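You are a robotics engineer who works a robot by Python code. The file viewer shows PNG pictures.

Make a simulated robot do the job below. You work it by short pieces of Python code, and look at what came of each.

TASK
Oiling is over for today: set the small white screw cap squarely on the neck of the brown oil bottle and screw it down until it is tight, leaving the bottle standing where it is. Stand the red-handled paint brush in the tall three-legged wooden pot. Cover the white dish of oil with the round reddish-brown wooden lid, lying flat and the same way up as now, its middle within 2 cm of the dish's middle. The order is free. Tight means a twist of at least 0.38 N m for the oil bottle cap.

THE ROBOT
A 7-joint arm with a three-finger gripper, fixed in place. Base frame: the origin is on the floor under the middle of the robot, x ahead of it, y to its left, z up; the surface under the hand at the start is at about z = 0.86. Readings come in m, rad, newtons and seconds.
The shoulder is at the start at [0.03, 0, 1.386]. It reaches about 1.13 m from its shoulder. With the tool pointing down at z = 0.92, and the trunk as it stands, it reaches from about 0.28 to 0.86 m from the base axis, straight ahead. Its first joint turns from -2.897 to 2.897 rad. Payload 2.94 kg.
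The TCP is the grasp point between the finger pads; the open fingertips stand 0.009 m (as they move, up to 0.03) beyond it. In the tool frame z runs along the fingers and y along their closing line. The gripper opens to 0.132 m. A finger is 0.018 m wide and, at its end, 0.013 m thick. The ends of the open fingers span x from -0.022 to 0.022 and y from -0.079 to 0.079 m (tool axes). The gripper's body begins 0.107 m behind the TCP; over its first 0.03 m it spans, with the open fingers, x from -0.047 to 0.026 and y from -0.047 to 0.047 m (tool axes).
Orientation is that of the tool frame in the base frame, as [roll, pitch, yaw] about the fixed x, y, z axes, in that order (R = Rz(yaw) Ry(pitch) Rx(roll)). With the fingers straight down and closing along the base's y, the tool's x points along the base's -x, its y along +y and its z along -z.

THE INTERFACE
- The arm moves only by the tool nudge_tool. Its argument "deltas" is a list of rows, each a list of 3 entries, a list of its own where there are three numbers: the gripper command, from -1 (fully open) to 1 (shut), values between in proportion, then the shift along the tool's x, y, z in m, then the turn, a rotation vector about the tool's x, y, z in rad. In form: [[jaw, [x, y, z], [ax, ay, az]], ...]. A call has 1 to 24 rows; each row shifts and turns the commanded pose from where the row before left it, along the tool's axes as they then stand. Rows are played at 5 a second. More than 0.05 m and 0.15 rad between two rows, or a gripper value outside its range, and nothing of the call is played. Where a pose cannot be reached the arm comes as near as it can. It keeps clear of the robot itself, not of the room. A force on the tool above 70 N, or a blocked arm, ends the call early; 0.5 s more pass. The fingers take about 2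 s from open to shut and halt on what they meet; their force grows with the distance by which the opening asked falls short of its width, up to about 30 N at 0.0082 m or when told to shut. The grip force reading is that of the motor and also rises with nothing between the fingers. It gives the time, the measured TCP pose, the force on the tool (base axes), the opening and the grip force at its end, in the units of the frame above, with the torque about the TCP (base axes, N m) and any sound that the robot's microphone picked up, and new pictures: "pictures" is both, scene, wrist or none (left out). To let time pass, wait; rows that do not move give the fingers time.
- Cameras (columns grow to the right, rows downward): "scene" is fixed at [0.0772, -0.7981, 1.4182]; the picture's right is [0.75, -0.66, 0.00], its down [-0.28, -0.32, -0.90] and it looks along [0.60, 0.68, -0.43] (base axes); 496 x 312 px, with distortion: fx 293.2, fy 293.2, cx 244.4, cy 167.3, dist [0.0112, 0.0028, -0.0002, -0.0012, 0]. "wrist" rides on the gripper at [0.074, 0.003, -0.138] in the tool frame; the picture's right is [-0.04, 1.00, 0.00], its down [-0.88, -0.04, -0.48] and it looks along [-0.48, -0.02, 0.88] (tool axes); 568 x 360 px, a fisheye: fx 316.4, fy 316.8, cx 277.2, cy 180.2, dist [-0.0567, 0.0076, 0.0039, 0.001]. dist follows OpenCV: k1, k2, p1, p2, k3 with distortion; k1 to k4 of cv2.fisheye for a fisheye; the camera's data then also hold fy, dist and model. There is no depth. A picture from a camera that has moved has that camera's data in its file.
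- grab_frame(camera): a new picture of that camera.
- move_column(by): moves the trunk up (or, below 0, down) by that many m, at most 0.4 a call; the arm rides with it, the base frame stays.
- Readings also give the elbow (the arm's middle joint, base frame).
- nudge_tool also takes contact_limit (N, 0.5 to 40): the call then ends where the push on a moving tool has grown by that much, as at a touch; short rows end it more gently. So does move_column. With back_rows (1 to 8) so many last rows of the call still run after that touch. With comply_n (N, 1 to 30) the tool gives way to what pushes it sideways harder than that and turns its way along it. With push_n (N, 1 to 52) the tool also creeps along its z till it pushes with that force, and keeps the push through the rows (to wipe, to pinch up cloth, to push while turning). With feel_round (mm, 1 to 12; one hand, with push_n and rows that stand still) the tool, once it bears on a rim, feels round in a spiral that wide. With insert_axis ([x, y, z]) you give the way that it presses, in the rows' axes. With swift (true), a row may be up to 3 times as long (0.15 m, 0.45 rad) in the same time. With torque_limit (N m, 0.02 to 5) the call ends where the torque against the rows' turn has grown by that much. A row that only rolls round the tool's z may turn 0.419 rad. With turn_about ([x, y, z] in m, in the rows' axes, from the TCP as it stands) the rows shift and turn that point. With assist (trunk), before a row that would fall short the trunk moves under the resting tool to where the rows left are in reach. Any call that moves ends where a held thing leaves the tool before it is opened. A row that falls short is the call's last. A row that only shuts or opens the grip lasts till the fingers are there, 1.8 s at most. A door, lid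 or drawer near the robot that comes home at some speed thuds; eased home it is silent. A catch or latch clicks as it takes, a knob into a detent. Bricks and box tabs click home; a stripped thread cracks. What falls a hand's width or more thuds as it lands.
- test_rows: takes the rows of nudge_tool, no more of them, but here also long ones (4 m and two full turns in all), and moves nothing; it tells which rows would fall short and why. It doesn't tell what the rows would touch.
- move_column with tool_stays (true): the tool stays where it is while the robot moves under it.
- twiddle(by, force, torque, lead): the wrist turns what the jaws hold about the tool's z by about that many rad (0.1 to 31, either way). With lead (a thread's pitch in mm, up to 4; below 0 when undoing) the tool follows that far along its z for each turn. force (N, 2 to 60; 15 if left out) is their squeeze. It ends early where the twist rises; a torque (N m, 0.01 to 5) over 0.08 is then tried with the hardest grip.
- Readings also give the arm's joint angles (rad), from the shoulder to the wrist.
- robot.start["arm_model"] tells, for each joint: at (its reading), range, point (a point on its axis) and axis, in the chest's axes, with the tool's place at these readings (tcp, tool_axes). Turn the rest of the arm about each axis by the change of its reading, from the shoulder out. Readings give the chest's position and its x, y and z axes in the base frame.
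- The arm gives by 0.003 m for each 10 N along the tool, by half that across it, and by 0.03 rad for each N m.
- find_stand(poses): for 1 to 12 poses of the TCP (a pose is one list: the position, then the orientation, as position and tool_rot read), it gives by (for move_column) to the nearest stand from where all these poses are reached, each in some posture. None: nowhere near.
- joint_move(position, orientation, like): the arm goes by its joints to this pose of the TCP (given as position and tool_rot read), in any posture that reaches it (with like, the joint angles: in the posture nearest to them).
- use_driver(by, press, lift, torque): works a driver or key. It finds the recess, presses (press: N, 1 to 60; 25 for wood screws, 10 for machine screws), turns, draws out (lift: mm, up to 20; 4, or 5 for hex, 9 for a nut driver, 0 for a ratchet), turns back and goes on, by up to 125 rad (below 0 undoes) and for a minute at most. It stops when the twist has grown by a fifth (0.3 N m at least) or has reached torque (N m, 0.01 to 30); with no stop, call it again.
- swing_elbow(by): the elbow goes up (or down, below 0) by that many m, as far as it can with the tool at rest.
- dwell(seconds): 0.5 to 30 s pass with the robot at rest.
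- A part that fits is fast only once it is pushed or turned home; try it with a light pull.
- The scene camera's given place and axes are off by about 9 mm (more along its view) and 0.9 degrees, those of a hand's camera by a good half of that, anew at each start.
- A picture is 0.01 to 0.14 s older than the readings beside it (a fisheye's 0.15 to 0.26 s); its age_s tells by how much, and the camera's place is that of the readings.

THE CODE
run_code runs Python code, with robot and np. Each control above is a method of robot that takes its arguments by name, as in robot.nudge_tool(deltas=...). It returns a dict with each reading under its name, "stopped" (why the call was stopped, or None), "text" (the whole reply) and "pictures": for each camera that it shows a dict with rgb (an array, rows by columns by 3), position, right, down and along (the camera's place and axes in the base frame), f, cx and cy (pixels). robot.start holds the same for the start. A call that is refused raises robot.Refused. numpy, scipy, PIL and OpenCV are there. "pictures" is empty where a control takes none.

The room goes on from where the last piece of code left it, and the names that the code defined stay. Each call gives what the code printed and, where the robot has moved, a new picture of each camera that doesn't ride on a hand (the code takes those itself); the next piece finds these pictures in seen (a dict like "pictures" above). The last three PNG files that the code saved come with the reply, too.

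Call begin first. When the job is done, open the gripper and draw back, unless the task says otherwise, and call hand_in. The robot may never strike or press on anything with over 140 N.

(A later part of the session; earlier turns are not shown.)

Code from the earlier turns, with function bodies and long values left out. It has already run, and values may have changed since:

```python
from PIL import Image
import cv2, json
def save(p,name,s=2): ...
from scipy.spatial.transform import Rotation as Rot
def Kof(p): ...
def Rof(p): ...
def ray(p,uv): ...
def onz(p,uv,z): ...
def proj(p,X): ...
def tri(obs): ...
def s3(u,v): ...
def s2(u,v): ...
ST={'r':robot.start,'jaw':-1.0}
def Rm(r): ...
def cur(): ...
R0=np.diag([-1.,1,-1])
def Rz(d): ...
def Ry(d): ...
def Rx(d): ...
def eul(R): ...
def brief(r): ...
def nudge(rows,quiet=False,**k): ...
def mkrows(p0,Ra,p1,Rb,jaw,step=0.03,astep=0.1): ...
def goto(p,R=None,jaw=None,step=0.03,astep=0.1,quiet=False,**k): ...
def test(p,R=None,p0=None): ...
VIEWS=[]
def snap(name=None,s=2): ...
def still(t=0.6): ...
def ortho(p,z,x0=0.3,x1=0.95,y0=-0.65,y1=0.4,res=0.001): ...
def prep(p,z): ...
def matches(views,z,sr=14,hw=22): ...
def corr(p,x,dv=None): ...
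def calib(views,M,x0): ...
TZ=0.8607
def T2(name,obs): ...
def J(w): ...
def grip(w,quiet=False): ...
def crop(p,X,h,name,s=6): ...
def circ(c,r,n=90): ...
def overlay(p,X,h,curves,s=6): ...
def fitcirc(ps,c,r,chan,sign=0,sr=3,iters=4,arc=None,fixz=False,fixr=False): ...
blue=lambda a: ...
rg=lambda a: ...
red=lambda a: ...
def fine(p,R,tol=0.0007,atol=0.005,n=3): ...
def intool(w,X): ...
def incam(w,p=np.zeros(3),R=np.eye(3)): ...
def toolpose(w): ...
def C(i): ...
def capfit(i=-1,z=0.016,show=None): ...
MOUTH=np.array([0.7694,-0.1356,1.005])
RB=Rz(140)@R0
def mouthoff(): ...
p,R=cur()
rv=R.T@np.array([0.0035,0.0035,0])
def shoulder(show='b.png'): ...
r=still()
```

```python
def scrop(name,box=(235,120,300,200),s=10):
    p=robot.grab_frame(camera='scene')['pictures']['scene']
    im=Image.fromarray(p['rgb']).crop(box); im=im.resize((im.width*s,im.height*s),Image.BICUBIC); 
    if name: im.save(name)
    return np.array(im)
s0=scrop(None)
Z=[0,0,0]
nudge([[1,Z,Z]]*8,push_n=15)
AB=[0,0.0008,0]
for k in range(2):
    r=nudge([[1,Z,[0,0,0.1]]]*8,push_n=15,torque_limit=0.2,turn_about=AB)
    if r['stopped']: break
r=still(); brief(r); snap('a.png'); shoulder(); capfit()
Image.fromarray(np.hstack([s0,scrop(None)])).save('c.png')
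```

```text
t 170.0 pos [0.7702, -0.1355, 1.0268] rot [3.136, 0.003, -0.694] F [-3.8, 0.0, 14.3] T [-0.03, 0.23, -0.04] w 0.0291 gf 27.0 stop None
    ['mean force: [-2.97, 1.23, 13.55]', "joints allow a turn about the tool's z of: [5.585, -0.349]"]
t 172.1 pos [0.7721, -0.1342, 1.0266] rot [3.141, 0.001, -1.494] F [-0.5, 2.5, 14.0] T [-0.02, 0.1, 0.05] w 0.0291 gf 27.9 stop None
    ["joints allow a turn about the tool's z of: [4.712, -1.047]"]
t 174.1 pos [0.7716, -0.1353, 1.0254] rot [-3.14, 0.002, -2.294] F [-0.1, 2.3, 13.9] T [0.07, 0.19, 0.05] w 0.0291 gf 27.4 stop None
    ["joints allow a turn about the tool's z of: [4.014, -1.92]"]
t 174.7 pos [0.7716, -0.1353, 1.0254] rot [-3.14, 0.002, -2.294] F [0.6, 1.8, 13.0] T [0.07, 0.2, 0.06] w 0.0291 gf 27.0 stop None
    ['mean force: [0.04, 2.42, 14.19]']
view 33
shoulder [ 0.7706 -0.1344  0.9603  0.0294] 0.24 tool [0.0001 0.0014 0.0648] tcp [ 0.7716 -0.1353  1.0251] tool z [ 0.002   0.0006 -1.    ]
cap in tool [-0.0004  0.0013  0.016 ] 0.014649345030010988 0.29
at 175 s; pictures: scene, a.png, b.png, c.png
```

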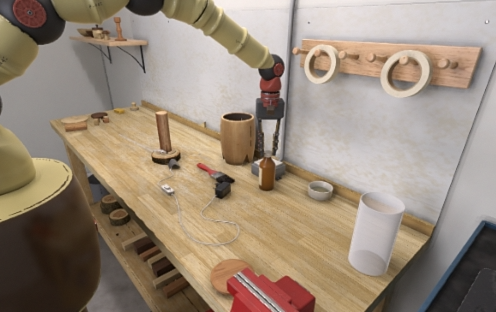

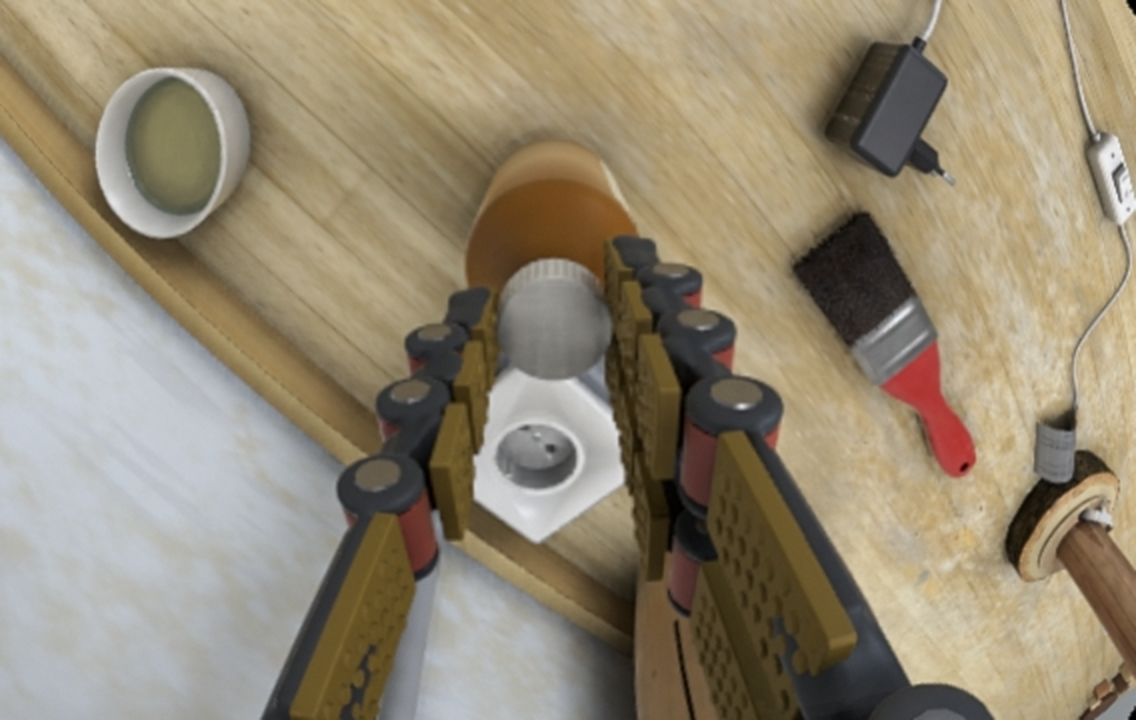

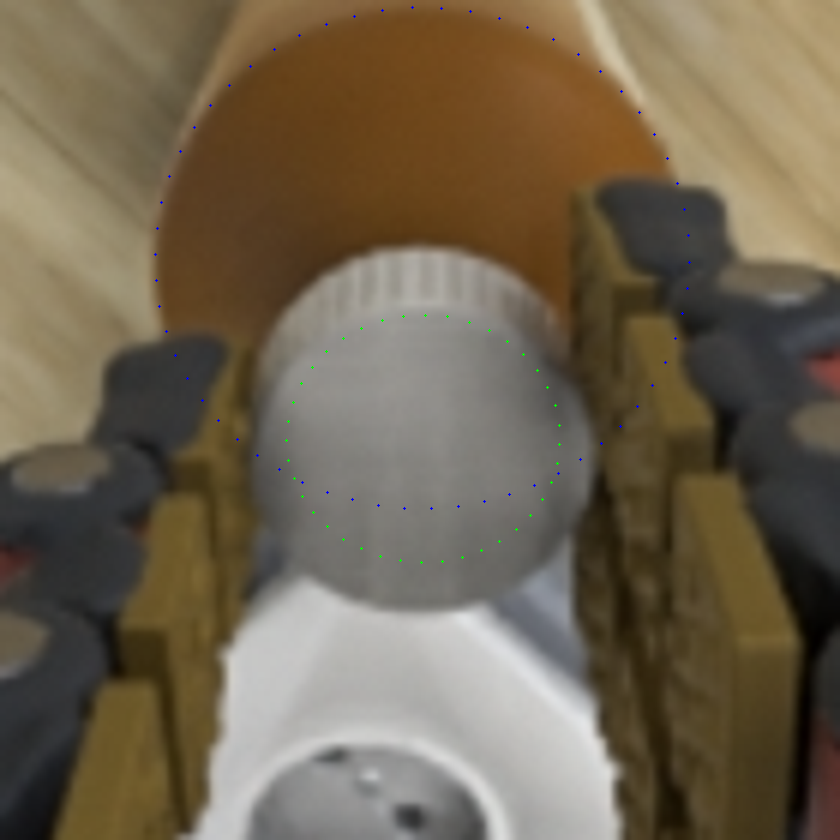

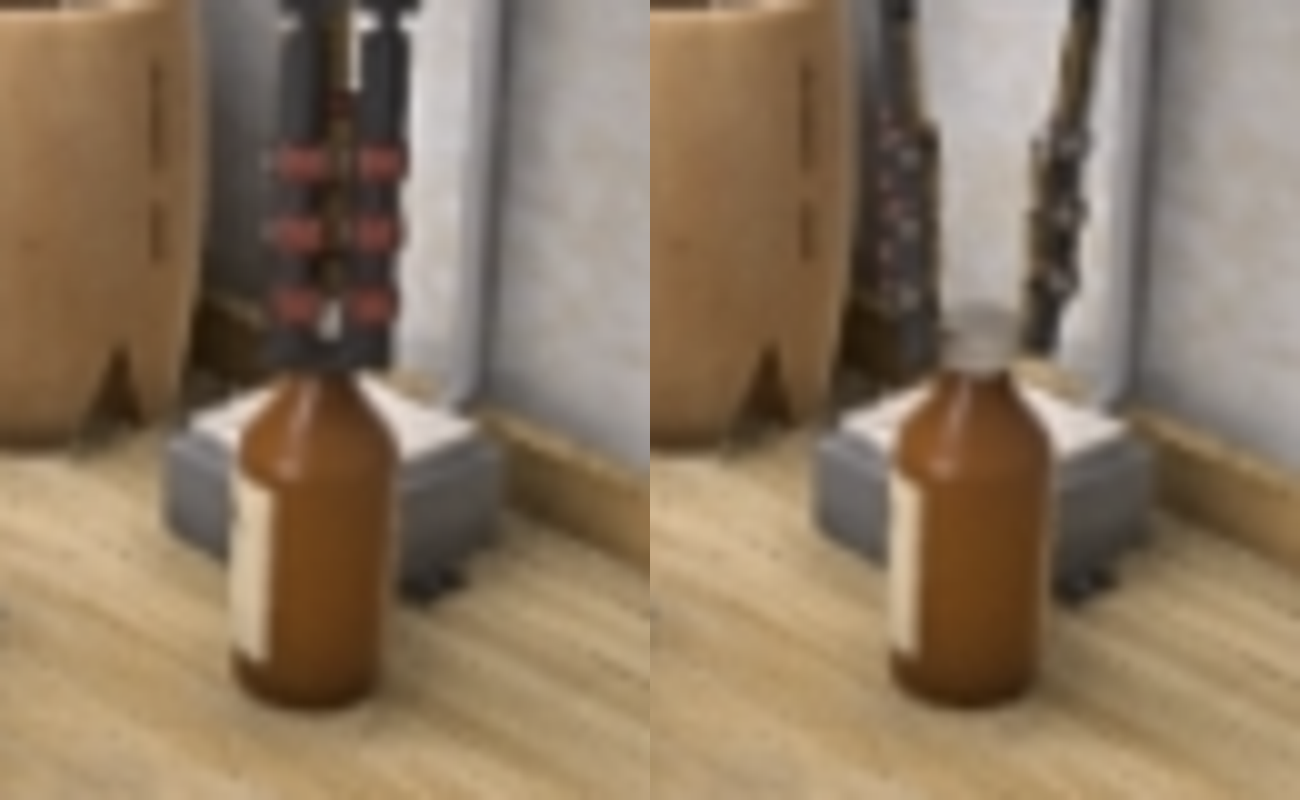

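```python
def wrench(n=3):
    F=[];T=[]
    for i in range(n):
        r=still(0.5); F.append(r['mean force']); T.append(r['wrist_torque'])
    return np.mean(F,0),np.mean(T,0)
def cop(F,T):
    h=ST['r']['position'][2]-TZ
    return np.array([-(T[1]+h*F[0]),T[0]-h*F[1]])/max(F[2],3)
def centre(push,n=6,tol=0.008,K=2500.):
    for i in range(n):
        F,T=wrench(2); c=cop(F,T)
        print('  F',F.round(1),'T',T.round(2),'cop',c.round(4),'pos',ST['r']['position'])
        if np.linalg.norm(c)<tol: break
        d=-c*F[2]/0.165/K; nn=np.linalg.norm(d)
        if nn>0.0008: d*=0.0008/nn
        R=cur()[1]; nudge([[1,(R.T@np.r_[d,0]).tolist(),Z]]+[[1,Z,Z]]*2,push_n=push,quiet=True)
    return F,T
centre(15,n=8)
snap(); shoulder(); capfit()
Image.fromarray(np.hstack([s0,scrop(None)])).save('c.png')
```

```text
F [-0.1  2.2 14.1] T [ 0.08  0.16 -0.01] cop [-0.0101 -0.0191] pos [0.7716, -0.1353, 1.0254]
  F [ 0.9  1.3 14.2] T [ 0.08  0.16 -0.01] cop [-0.022  -0.0095] pos [0.7715, -0.1352, 1.0254]
  F [-1.9  0.9 15. ] T [ 0.02  0.2  -0.01] cop [ 0.0067 -0.0087] pos [0.7719, -0.1352, 1.0254]
  F [-1.1 -0.  14.7] T [0.01 0.21 0.  ] cop [-0.0015  0.0012] pos [0.7718, -0.1351, 1.0254]
view 34
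shoulder [ 0.7708 -0.1343  0.9603  0.0294] 0.25 tool [0.0001 0.0015 0.0648] tcp [ 0.7718 -0.1351  1.0251] tool z [ 0.0014 -0.0008 -1.    ]
cap in tool [-0.0004  0.0013  0.016 ] 0.014642668546351763 0.31
at 181 s; pictures: scene, b.png, c.png
```

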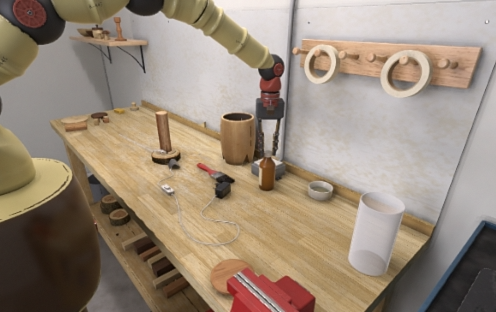

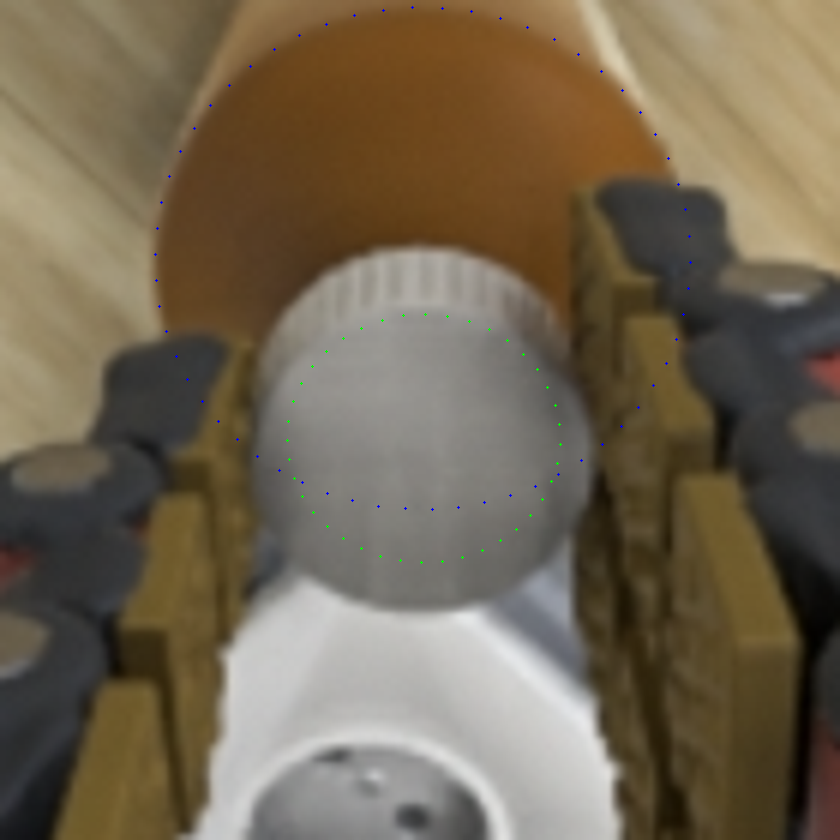

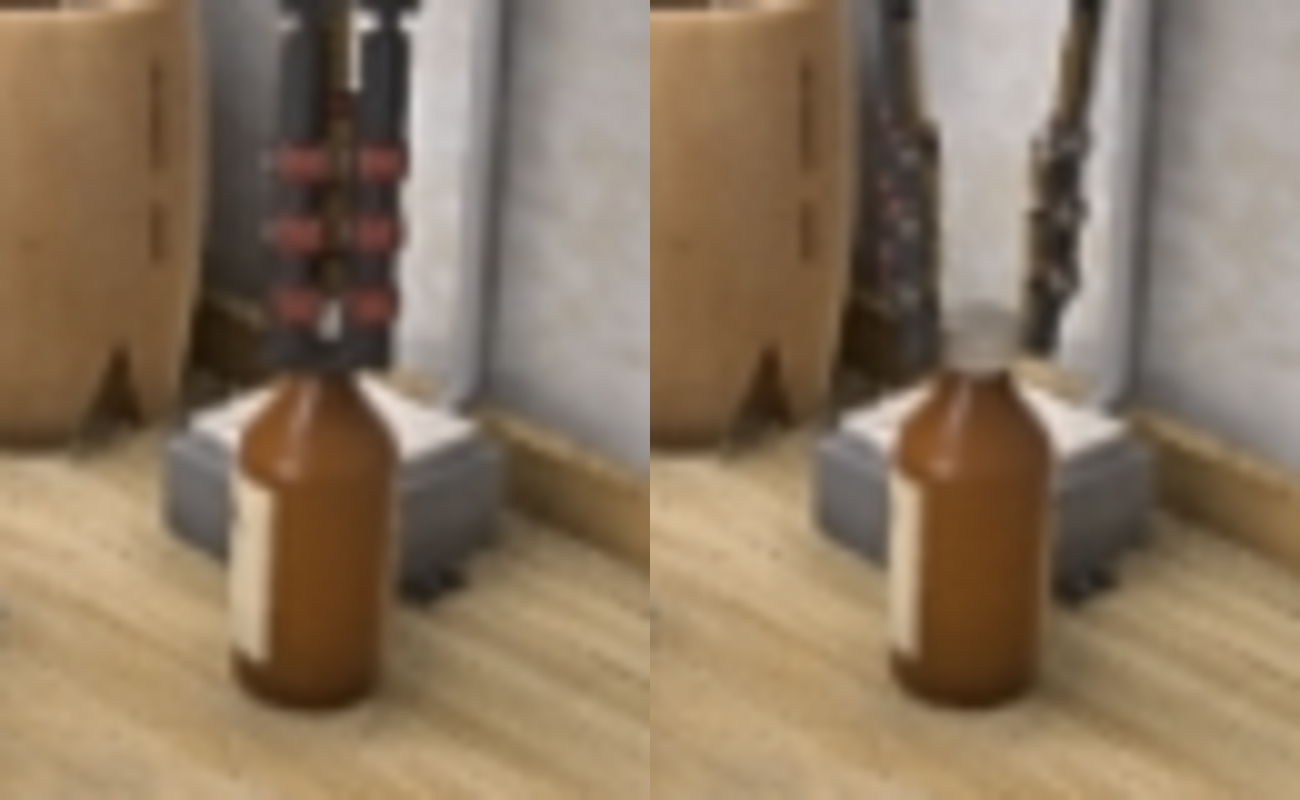

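```python
for P in (20,25):
    nudge([[1,Z,Z]]*4,push_n=P,quiet=True); centre(P,n=4,K=3500.)
for k in range(4):
    r=nudge([[1,Z,[0,0,0.08]]]*5,push_n=25,torque_limit=0.15,turn_about=AB)
    centre(25,n=3,K=3500.)
    if r['stopped']: break
snap('a.png'); shoulder(); capfit()
Image.fromarray(np.hstack([s0,scrop(None)])).save('c.png')
```

```text
F [-2.4 -0.1 21.6] T [0.04 0.26 0.01] cop [0.006  0.0029] pos [0.772, -0.1351, 1.0253]
  F [-3.8 -0.2 25.5] T [0.05 0.3  0.02] cop [0.0132 0.0034] pos [0.7715, -0.1341, 1.0251]
  F [-2.8  1.1 25. ] T [ 0.1   0.24 -0.01] cop [ 0.0087 -0.0033] pos [0.7714, -0.1343, 1.0251]
  F [-1.4  0.3 24.2] T [0.08 0.21 0.01] cop [0.0006 0.0012] pos [0.7713, -0.1342, 1.0251]
t 190.3 pos [0.7714, -0.1344, 1.0248] rot [-3.137, 0.004, -2.691] F [-2.1, -0.6, 24.9] T [0.09, 0.09, 0.04] w 0.0291 gf 26.8 stop None
    ["joints allow a turn about the tool's z of: [3.491, -2.269]"]
  F [-1.2  0.4 24. ] T [0.02 0.08 0.04] cop [ 0.005  -0.0019] pos [0.7714, -0.1345, 1.0248]
t 192.8 pos [0.772, -0.1354, 1.0246] rot [3.137, 0.008, -3.087] F [-2.4, 0.7, 24.8] T [-0.06, 0.17, 0.04] w 0.0291 gf 27.2 stop None
    ["joints allow a turn about the tool's z of: [3.142, -2.793]"]
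  F [-1.8  0.1 24.3] T [-0.07  0.12  0.01] cop [ 0.0069 -0.0036] pos [0.772, -0.1354, 1.0246]
t 195.2 pos [0.7718, -0.1353, 1.0243] rot [3.139, 0.008, 2.787] F [-0.6, 0.0, 25.0] T [-0.09, 0.16, 0.05] w 0.0291 gf 27.0 stop None
    ["joints allow a turn about the tool's z of: [2.793, -3.142]"]
  F [-1.1 -0.6 25.6] T [-0.08  0.16  0.04] cop [0.001  0.0003] pos [0.7718, -0.1353, 1.0243]
t 197.7 pos [0.7705, -0.1352, 1.0238] rot [3.136, 0.011, 2.392] F [-1.1, -0.9, 23.6] T [-0.07, 0.16, 0.04] w 0.0291 gf 27.2 stop None
    ["joints allow a turn about the tool's z of: [2.443, -3.491]"]
  F [-0.5 -0.6 23.9] T [-0.08  0.18  0.02] cop [-0.0044  0.0011] pos [0.7705, -0.1352, 1.0238]
view 35
shoulder [ 0.7701 -0.1322  0.9603  0.0279] 0.23 tool [0.0038 0.0007 0.0633] tcp [ 0.7717 -0.1351  1.0236] tool z [ 0.0121 -0.0034 -0.9999]
cap in tool [-0.0006  0.001   0.016 ] 0.014634332850639272 0.39
at 199 s; pictures: scene, a.png, b.png, c.png
```

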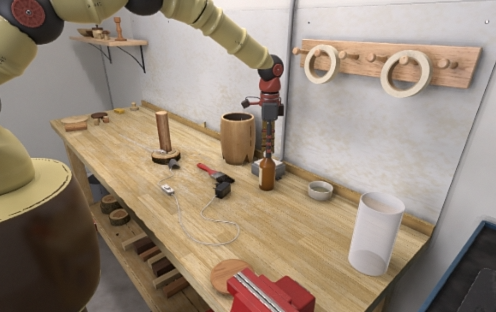

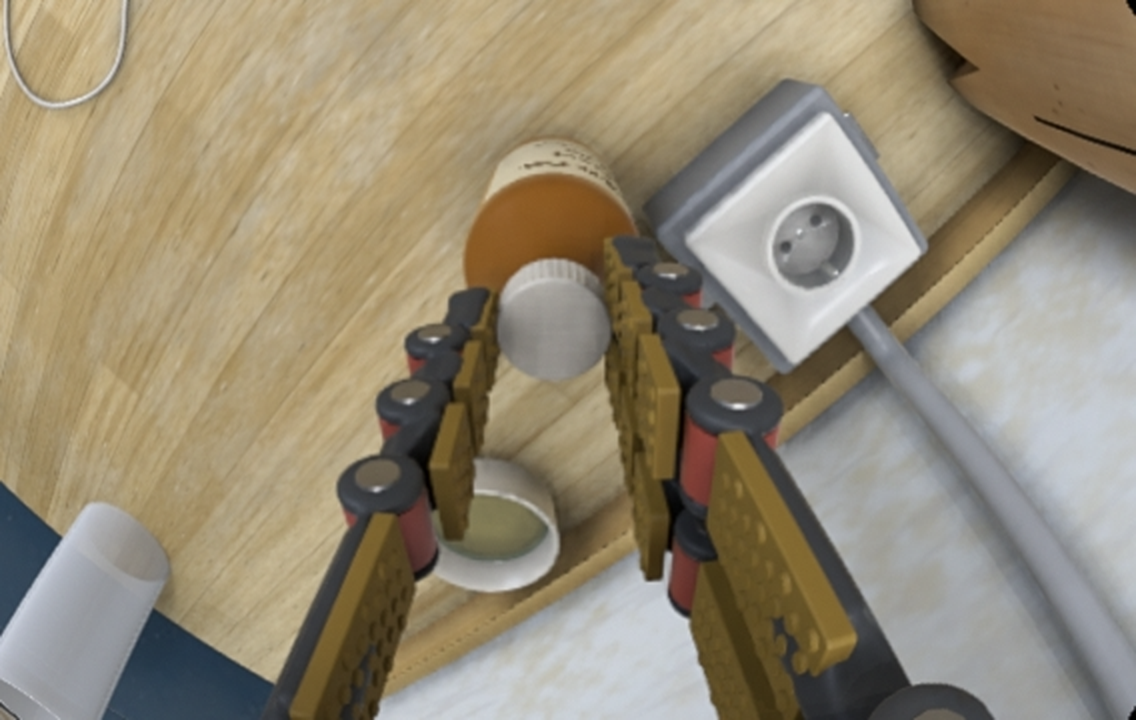

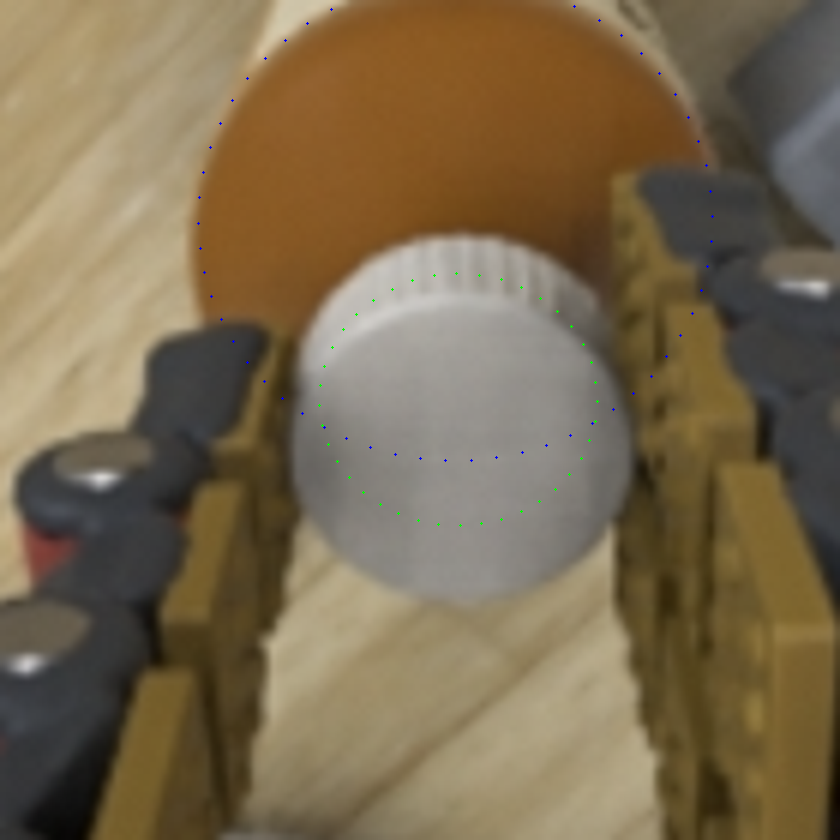

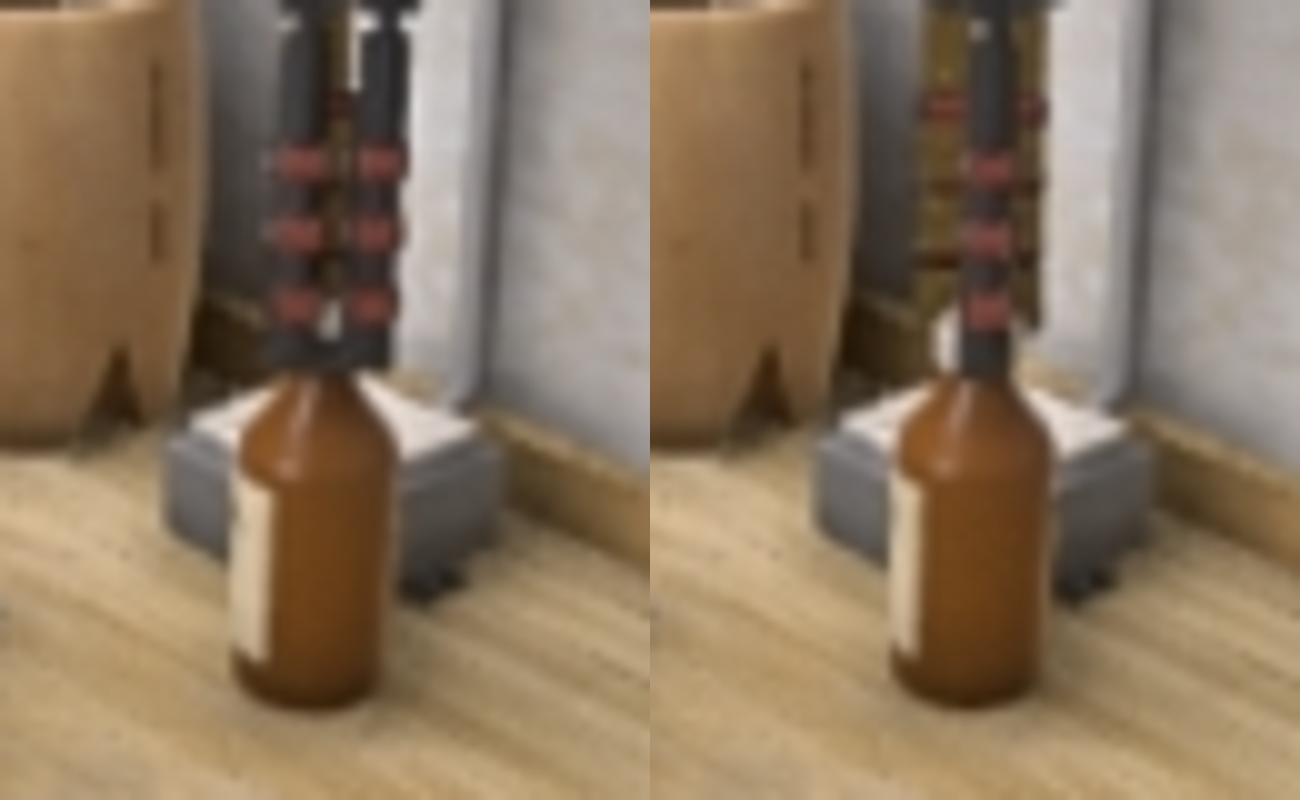

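```python
nudge([[1,Z,Z]]*4,push_n=30,quiet=True); centre(30,n=4,K=3500.)
for k in range(5):
    r=nudge([[1,Z,[0,0,0.06]]]*6,push_n=30,torque_limit=0.12,turn_about=AB)
    F,T=centre(30,n=3,K=3500.)
    if r['stopped'] or T[2]>0.14: break
snap('a.png'); capfit(show='b.png')
Image.fromarray(np.hstack([s0,scrop(None)])).save('c.png')
```

```text
F [-3.3  0.2 31.3] T [-0.08  0.26  0.04] cop [ 0.0088 -0.0035] pos [0.7708, -0.1352, 1.0238]
  F [-2.6 -0.5 29.1] T [-0.08  0.23  0.02] cop [0.0064 0.0003] pos [0.7708, -0.1351, 1.0238]
t 204.0 pos [0.7708, -0.135, 1.0236] rot [3.136, 0.011, 2.034] F [-2.3, -0.5, 29.7] T [-0.13, 0.22, 0.06] w 0.0291 gf 26.7 stop None
    ["joints allow a turn about the tool's z of: [1.92, -3.84]"]
  F [-2.4 -0.4 28.9] T [-0.11  0.22  0.03] cop [ 0.0057 -0.0018] pos [0.7708, -0.135, 1.0236]
t 206.6 pos [0.7707, -0.1348, 1.0233] rot [3.134, 0.009, 1.669] F [-1.8, -0.7, 31.1] T [-0.08, 0.23, 0.07] w 0.0291 gf 27.3 stop None
    ["joints allow a turn about the tool's z of: [1.571, -4.189]"]
  F [-2.2 -1.2 30.9] T [-0.11  0.26  0.03] cop [0.0034 0.0029] pos [0.7708, -0.1347, 1.0233]
t 209.2 pos [0.7729, -0.1356, 1.023] rot [3.132, 0.006, 1.313] F [-2.5, -1.7, 31.0] T [-0.05, 0.27, 0.03] w 0.0291 gf 27.1 stop None
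    ["joints allow a turn about the tool's z of: [1.222, -4.538]"]
  F [-2.2 -0.8 31.2] T [-0.07  0.26  0.06] cop [0.0032 0.0018] pos [0.7729, -0.1356, 1.023]
t 211.5 pos [0.7751, -0.1353, 1.0235] rot [3.136, 0.003, 1.16] F [-0.2, -0.1, 1.9] T [-0.01, 0.05, 0.0] w 0.0291 gf 27.1 stop stopped in row 5: the torque grew by the amount asked; the commanded pose is now the measured one
    ["joints allow a turn about the tool's z of: [1.222, -4.712]", 'stopped in row 5: the torque grew by the amount asked; the commanded pose is now the measured one']
  F [ 1.2 -0.3  2.2] T [-0.02 -0.1   0.  ] cop [-0.0332  0.0085] pos [0.7727, -0.1346, 1.0237]
  F [-3.6  0.5 28.7] T [ 0.05  0.31 -0.01] cop [ 0.0097 -0.0011] pos [0.7735, -0.1352, 1.0227]
  F [-3.6 -0.5 29.1] T [-0.    0.3   0.02] cop [0.0097 0.0025] pos [0.7735, -0.135, 1.0227]
view 36
cap in tool [-0.0005  0.0009  0.016 ] 0.014649684982666165 0.5
at 217 s; pictures: scene, a.png, b.png, c.png
```

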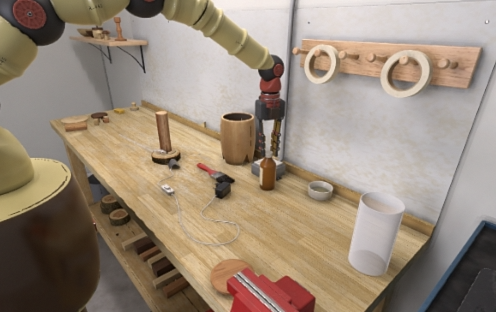

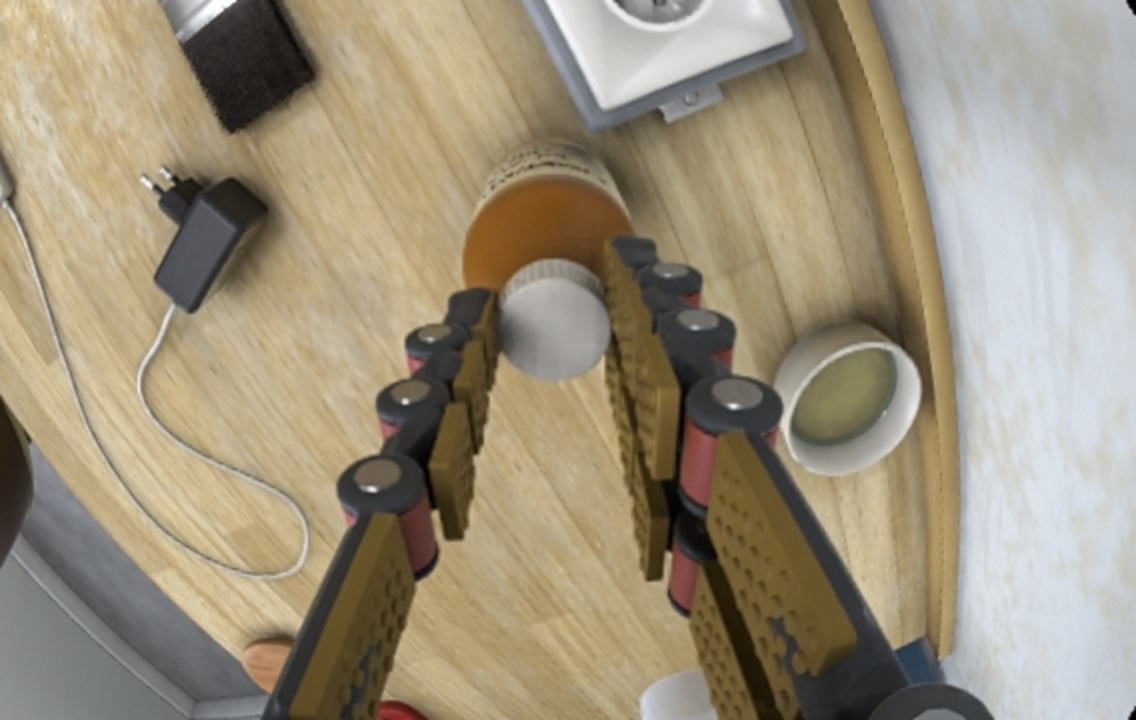

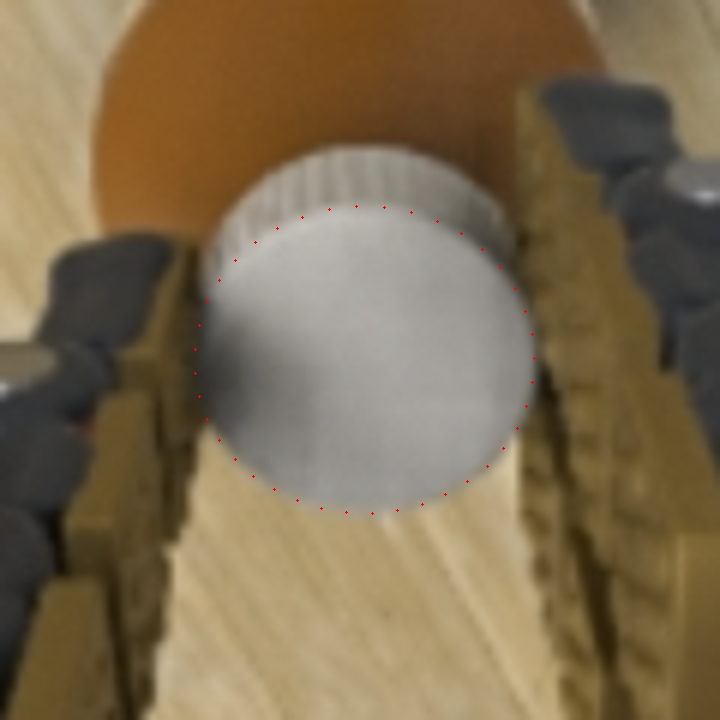

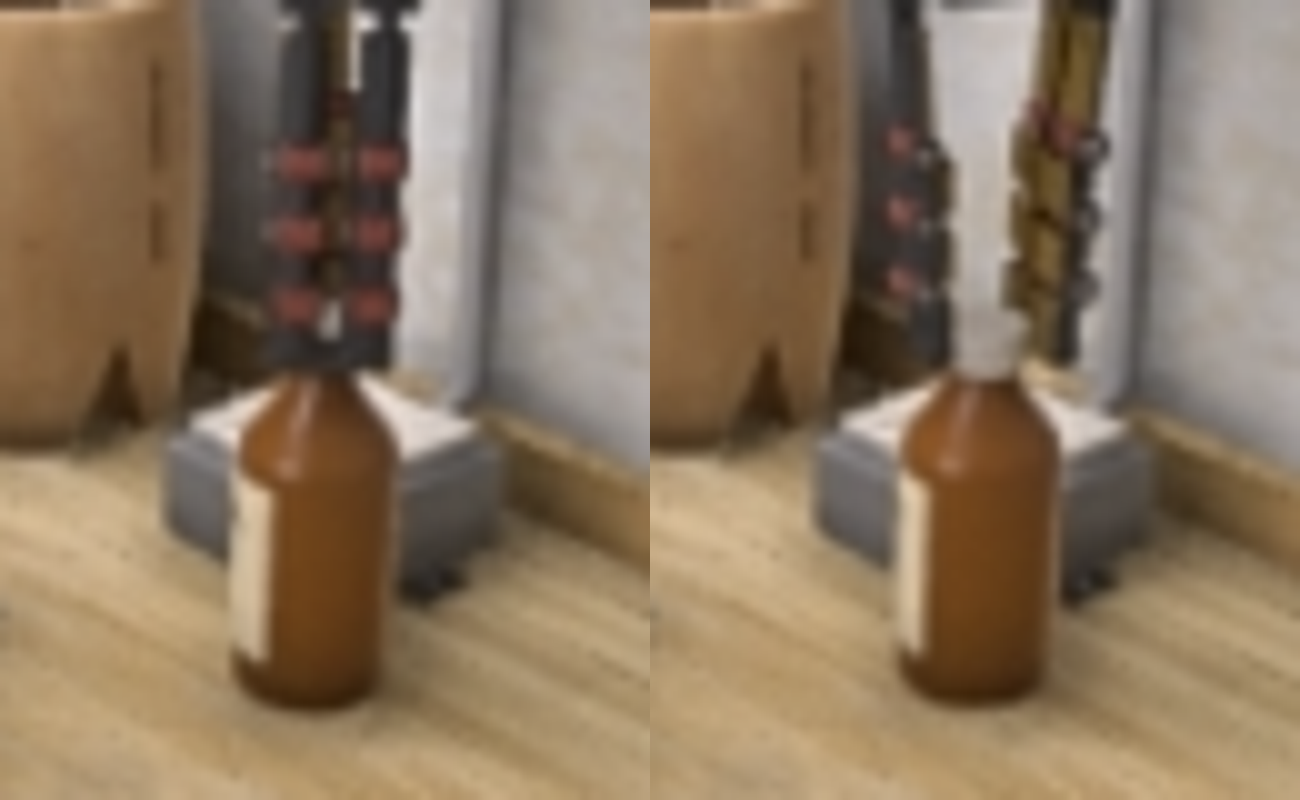

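```python
for P in (35,40):
    nudge([[1,Z,Z]]*4,push_n=P,quiet=True); centre(P,n=4,K=3500.,tol=0.006)
snap(); capfit()
LOG=[]
def tighten(P,target,n,step=0.025):
    for k in range(n):
        r=nudge([[1,Z,[0,0,step/2]]]*2+[[1,Z,Z]]*2,push_n=P,turn_about=AB,quiet=True)
        F,T=wrench(3); c=cop(F,T); r=ST['r']
        print('yaw',r['tool_rot'][2],'z',r['position'][2],'F',F.round(1),'T',T.round(3),'cop',c.round(4),'w',r['width'],[l for l in r['text'].split('\n') if 'sound' in l or 'heard' in l])
        LOG.append((r['tool_rot'][2],T[2]))
        if T[2]>target: break
        if len(LOG)>3 and T[2]>0.15 and T[2]<LOG[-3][1]+0.01: print('plateau'); break
        if np.linalg.norm(c)>0.01: centre(P,n=3,K=3500.,tol=0.006)
tighten(40,0.33,8)
snap('a.png'); capfit(show='b.png')
Image.fromarray(np.hstack([s0,scrop(None)])).save('c.png')
```

```text
F [-4.1  0.8 35.3] T [ 0.06  0.32 -0.02] cop [ 0.0097 -0.0018] pos [0.7737, -0.1352, 1.0227]
  F [-2.2  0.  33.3] T [0.05 0.29 0.  ] cop [0.0019 0.0015] pos [0.7736, -0.1351, 1.0227]
  F [-4.4 -0.  40.2] T [ 0.05  0.28 -0.01] cop [0.0111 0.0014] pos [0.7749, -0.135, 1.0228]
  F [-4.2 -0.1 40.2] T [0.04 0.24 0.02] cop [0.0108 0.0014] pos [0.775, -0.135, 1.0227]
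  F [-2.3  0.4 39.4] T [ 0.08  0.21 -0.03] cop [0.004  0.0002] pos [0.7749, -0.135, 1.0227]
view 37
cap in tool [-0.0007  0.0009  0.016 ] 0.014762933131312831 0.4
yaw 1.14 z 1.0226 F [-2.7  0.1 40.8] T [0.043 0.183 0.203] cop [0.0064 0.0006] w 0.0291 []
yaw 1.118 z 1.0225 F [-2.4  0.3 40.7] T [0.027 0.223 0.197] cop [ 0.0042 -0.0006] w 0.0291 []
yaw 1.092 z 1.0223 F [-2.1  0.2 40.6] T [0.053 0.2   0.193] cop [0.0034 0.0005] w 0.0291 []
yaw 1.064 z 1.022 F [-1.9  0.3 38.8] T [0.027 0.21  0.183] cop [ 0.0023 -0.0006] w 0.0291 []
plateau
view 38
cap in tool [-0.001  0.001  0.016] 0.014870882018319181 0.39
at 237 s; pictures: scene, a.png, b.png, c.png
```

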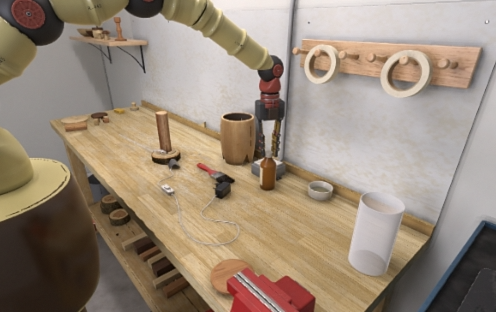

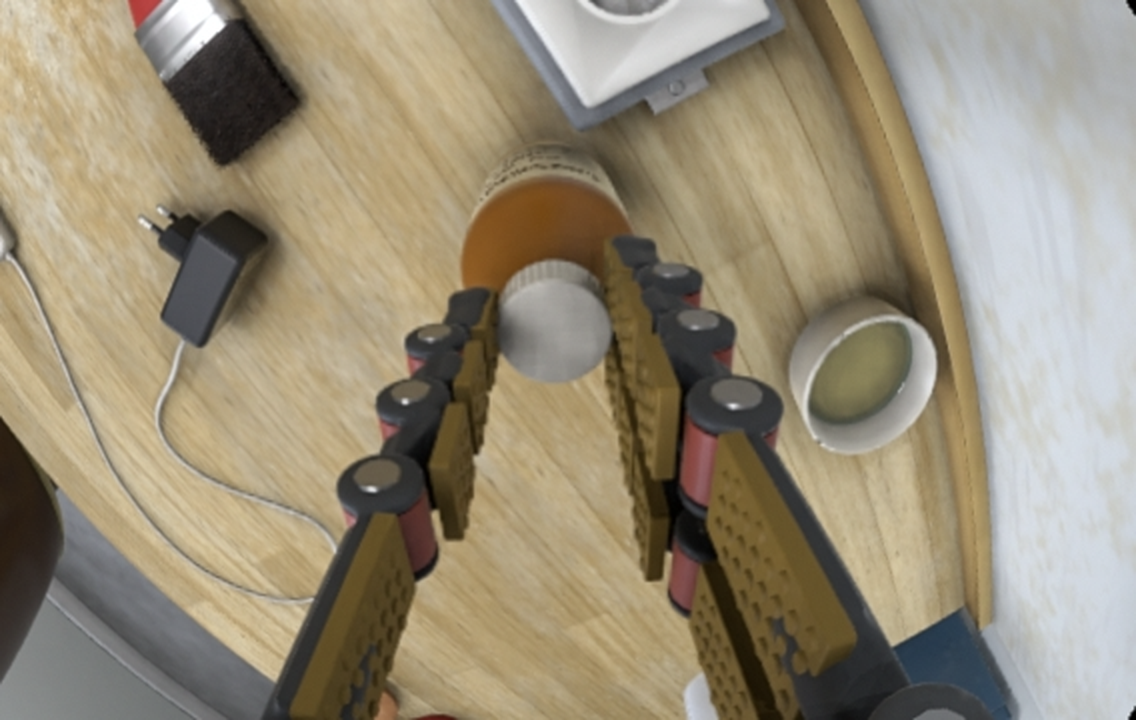

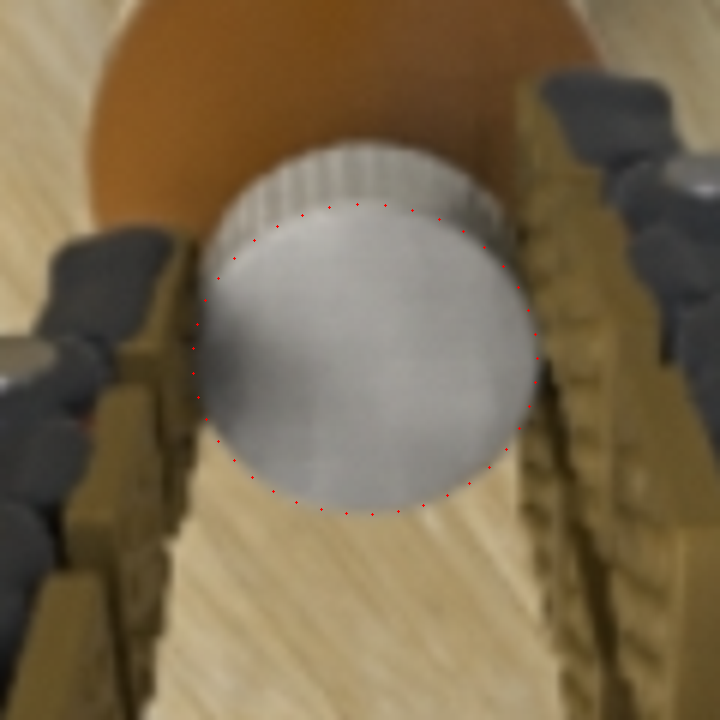

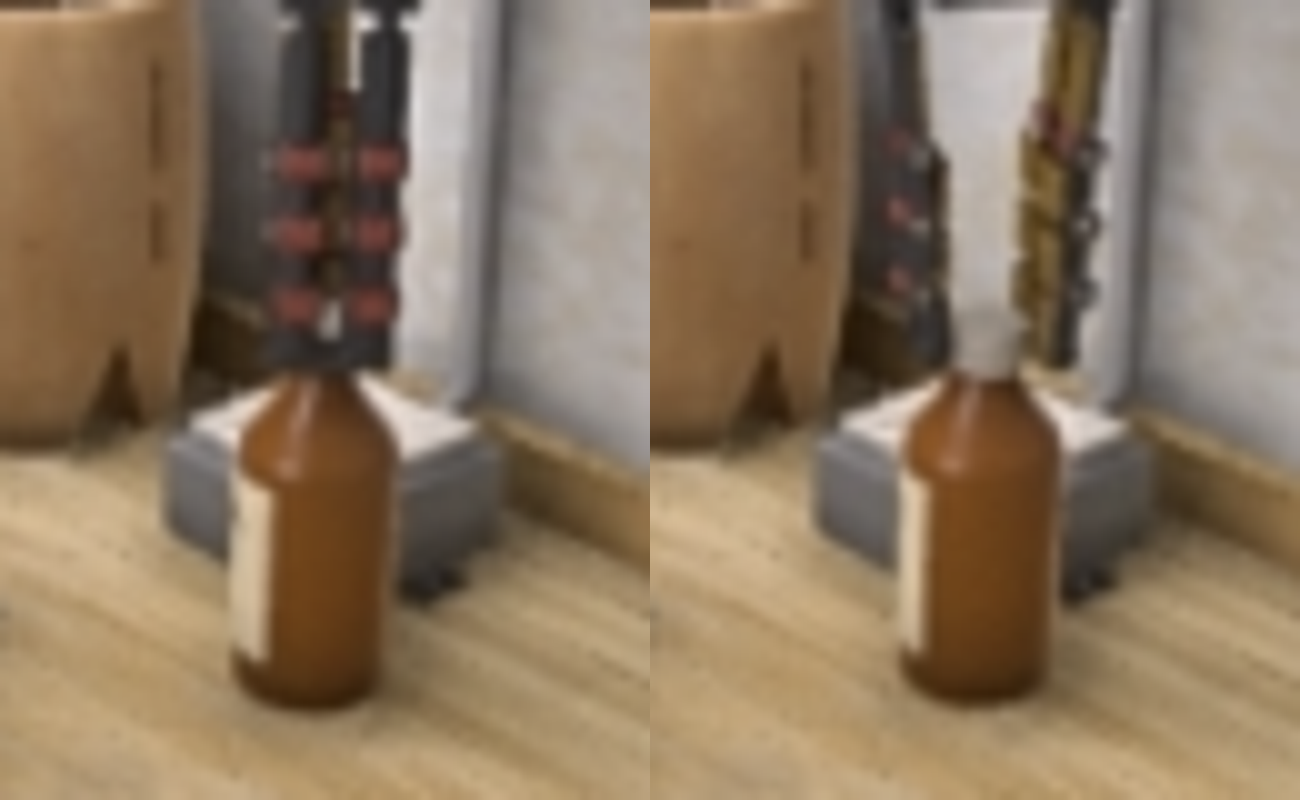

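```python
ims=[np.array(Image.fromarray(VIEWS[i]['rgb']).crop((225,62,325,162)).resize((600,600),Image.BICUBIC)) for i in (35,36,37,38)]
Image.fromarray(np.vstack([np.hstack(ims[:2]),np.hstack(ims[2:])])).save('a.png')
from scipy.ndimage import map_coordinates
def strip(i,cx,cy,zs,r,a0=-80,a1=80,n=960):
    q=incam(VIEWS[i],np.zeros(3),R0); a=np.radians(np.linspace(a0,a1,n))
    P=np.array([[R0@np.array([cx+r*np.cos(t),cy+r*np.sin(t),z]) for t in a] for z in zs]).reshape(-1,3)
    uv=proj(q,P).reshape(len(zs),n,2).astype(np.float32)
    return cv2.remap(VIEWS[i]['rgb'],uv[...,0],uv[...,1],cv2.INTER_CUBIC)
out=[strip(i,-0.0003,0.001,np.linspace(0.017,0.031,60),0.015) for i in (33,34,35,36,37,38)]
out+=[strip(i,-0.0003,0.001,np.linspace(0.06,0.16,120),0.029) for i in (36,37,38)]
Image.fromarray(np.vstack(out)).save('b.png')
```

```text
at 237 s; pictures: a.png, b.png
```

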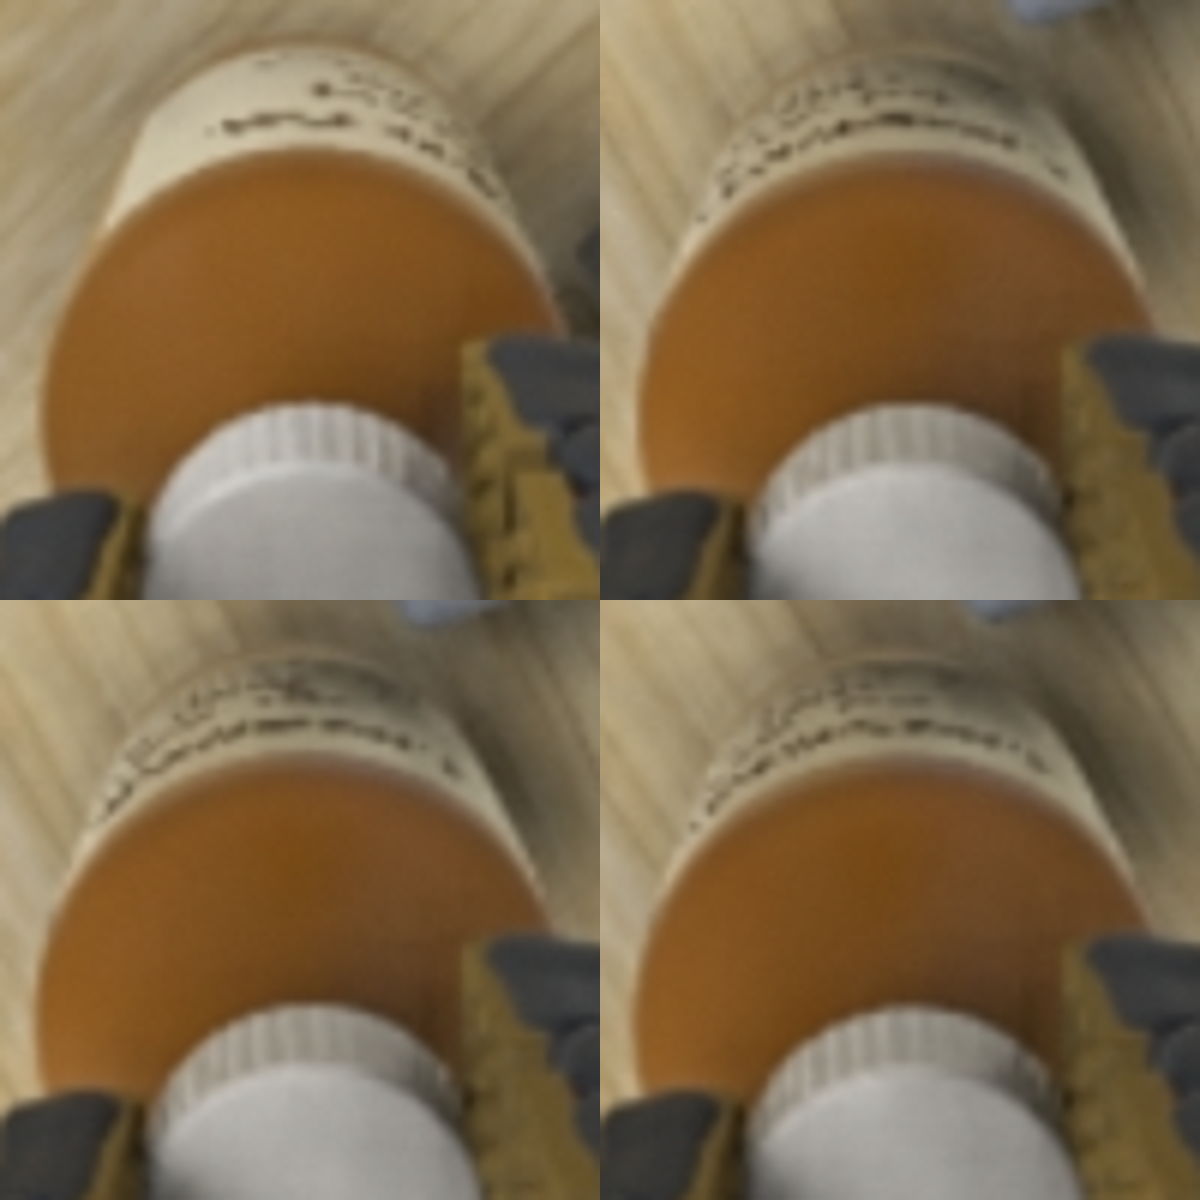

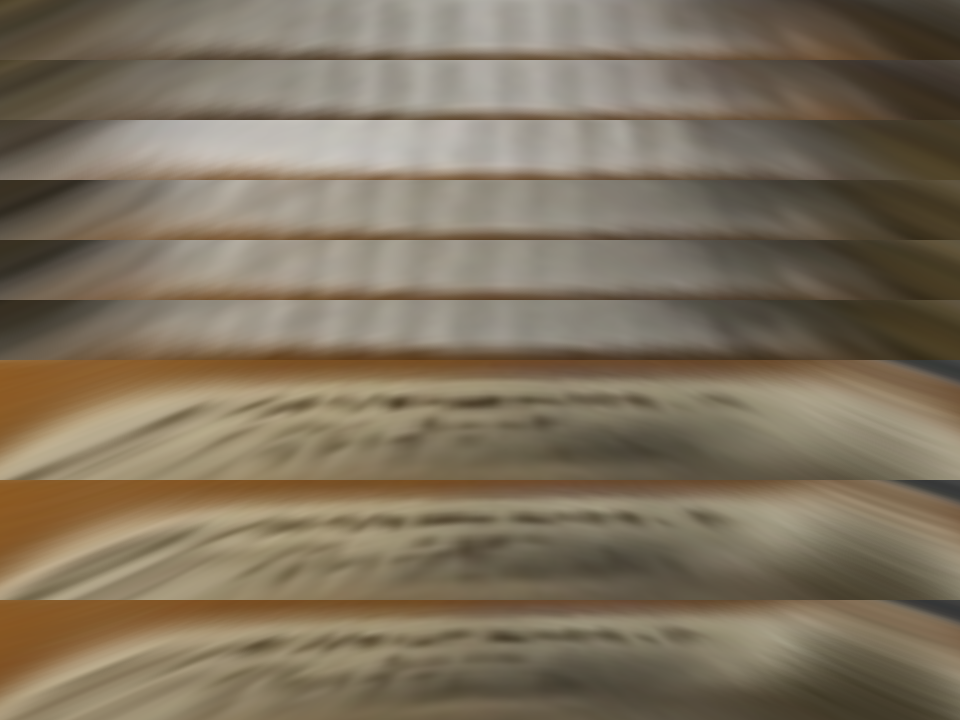

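```python
for P in (33,27):
    nudge([[1,Z,Z]]*3,push_n=P,quiet=True); centre(P,n=4,K=3500.,tol=0.006)
snap(); i0=len(VIEWS)-1; idx=[i0]
def tstep(P,step=0.04):
    r=nudge([[1,Z,[0,0,step/2]]]*2,push_n=P,turn_about=AB,quiet=True); t0=r['wrist_torque'][2]
    F,T=wrench(3); c=cop(F,T); r=ST['r']
    print('yaw',r['tool_rot'][2],'z',r['position'][2],'F',F.round(1),'T0',t0,'T',T.round(3),'cop',c.round(4),'w',r['width'],'gf',r['grasp_force'])
    snap(); idx.append(len(VIEWS)-1)
    return F,T
for k in range(4):
    F,T=tstep(27)
    if T[2]>0.45: break
    if np.linalg.norm(cop(F,T))>0.01: centre(27,n=3,K=3500.,tol=0.006)
def strips(idx,name='b.png'):
    out=[strip(i,-0.0003,0.001,np.linspace(0.017,0.031,60),0.015) for i in idx]
    out+=[strip(i,-0.0003,0.001,np.linspace(0.065,0.12,70),0.029) for i in idx]
    Image.fromarray(np.vstack(out)).save(name)
strips(idx)
```

```text
F [ 0.3  0.1 31.3] T [0.02 0.11 0.12] cop [-0.0053  0.0003] pos [0.7763, -0.1352, 1.022]
  F [ 2.3  0.3 25.8] T [0.04 0.04 0.04] cop [-0.0157 -0.0004] pos [0.776, -0.1352, 1.022]
  F [ 0.7  1.4 28.1] T [0.04 0.08 0.03] cop [-0.0069 -0.0066] pos [0.7762, -0.1354, 1.022]
  F [-0.5 -0.  26.5] T [0.05 0.11 0.02] cop [-0.0014  0.0021] pos [0.7764, -0.1352, 1.022]
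view 39
yaw 1.023 z 1.022 F [-0.8 -0.2 26.9] T0 0.25 T [-0.01   0.093  0.187] cop [0.0015 0.0006] w 0.0291 gf 27.4
view 40
yaw 0.989 z 1.022 F [-0.8 -0.2 27. ] T0 0.27 T [-0.007  0.073  0.193] cop [0.0023 0.0008] w 0.0291 gf 27.0
view 41
yaw 0.946 z 1.022 F [ 0.6 -1.  26.2] T0 0.23 T [-0.033  0.063  0.17 ] cop [-0.0062  0.005 ] w 0.0291 gf 27.4
view 42
yaw 0.905 z 1.022 F [-0.5 -1.  28.3] T0 0.25 T [-0.033  0.103  0.18 ] cop [-0.0006  0.0044] w 0.0291 gf 27.6
view 43
at 254 s; pictures: scene, b.png
```

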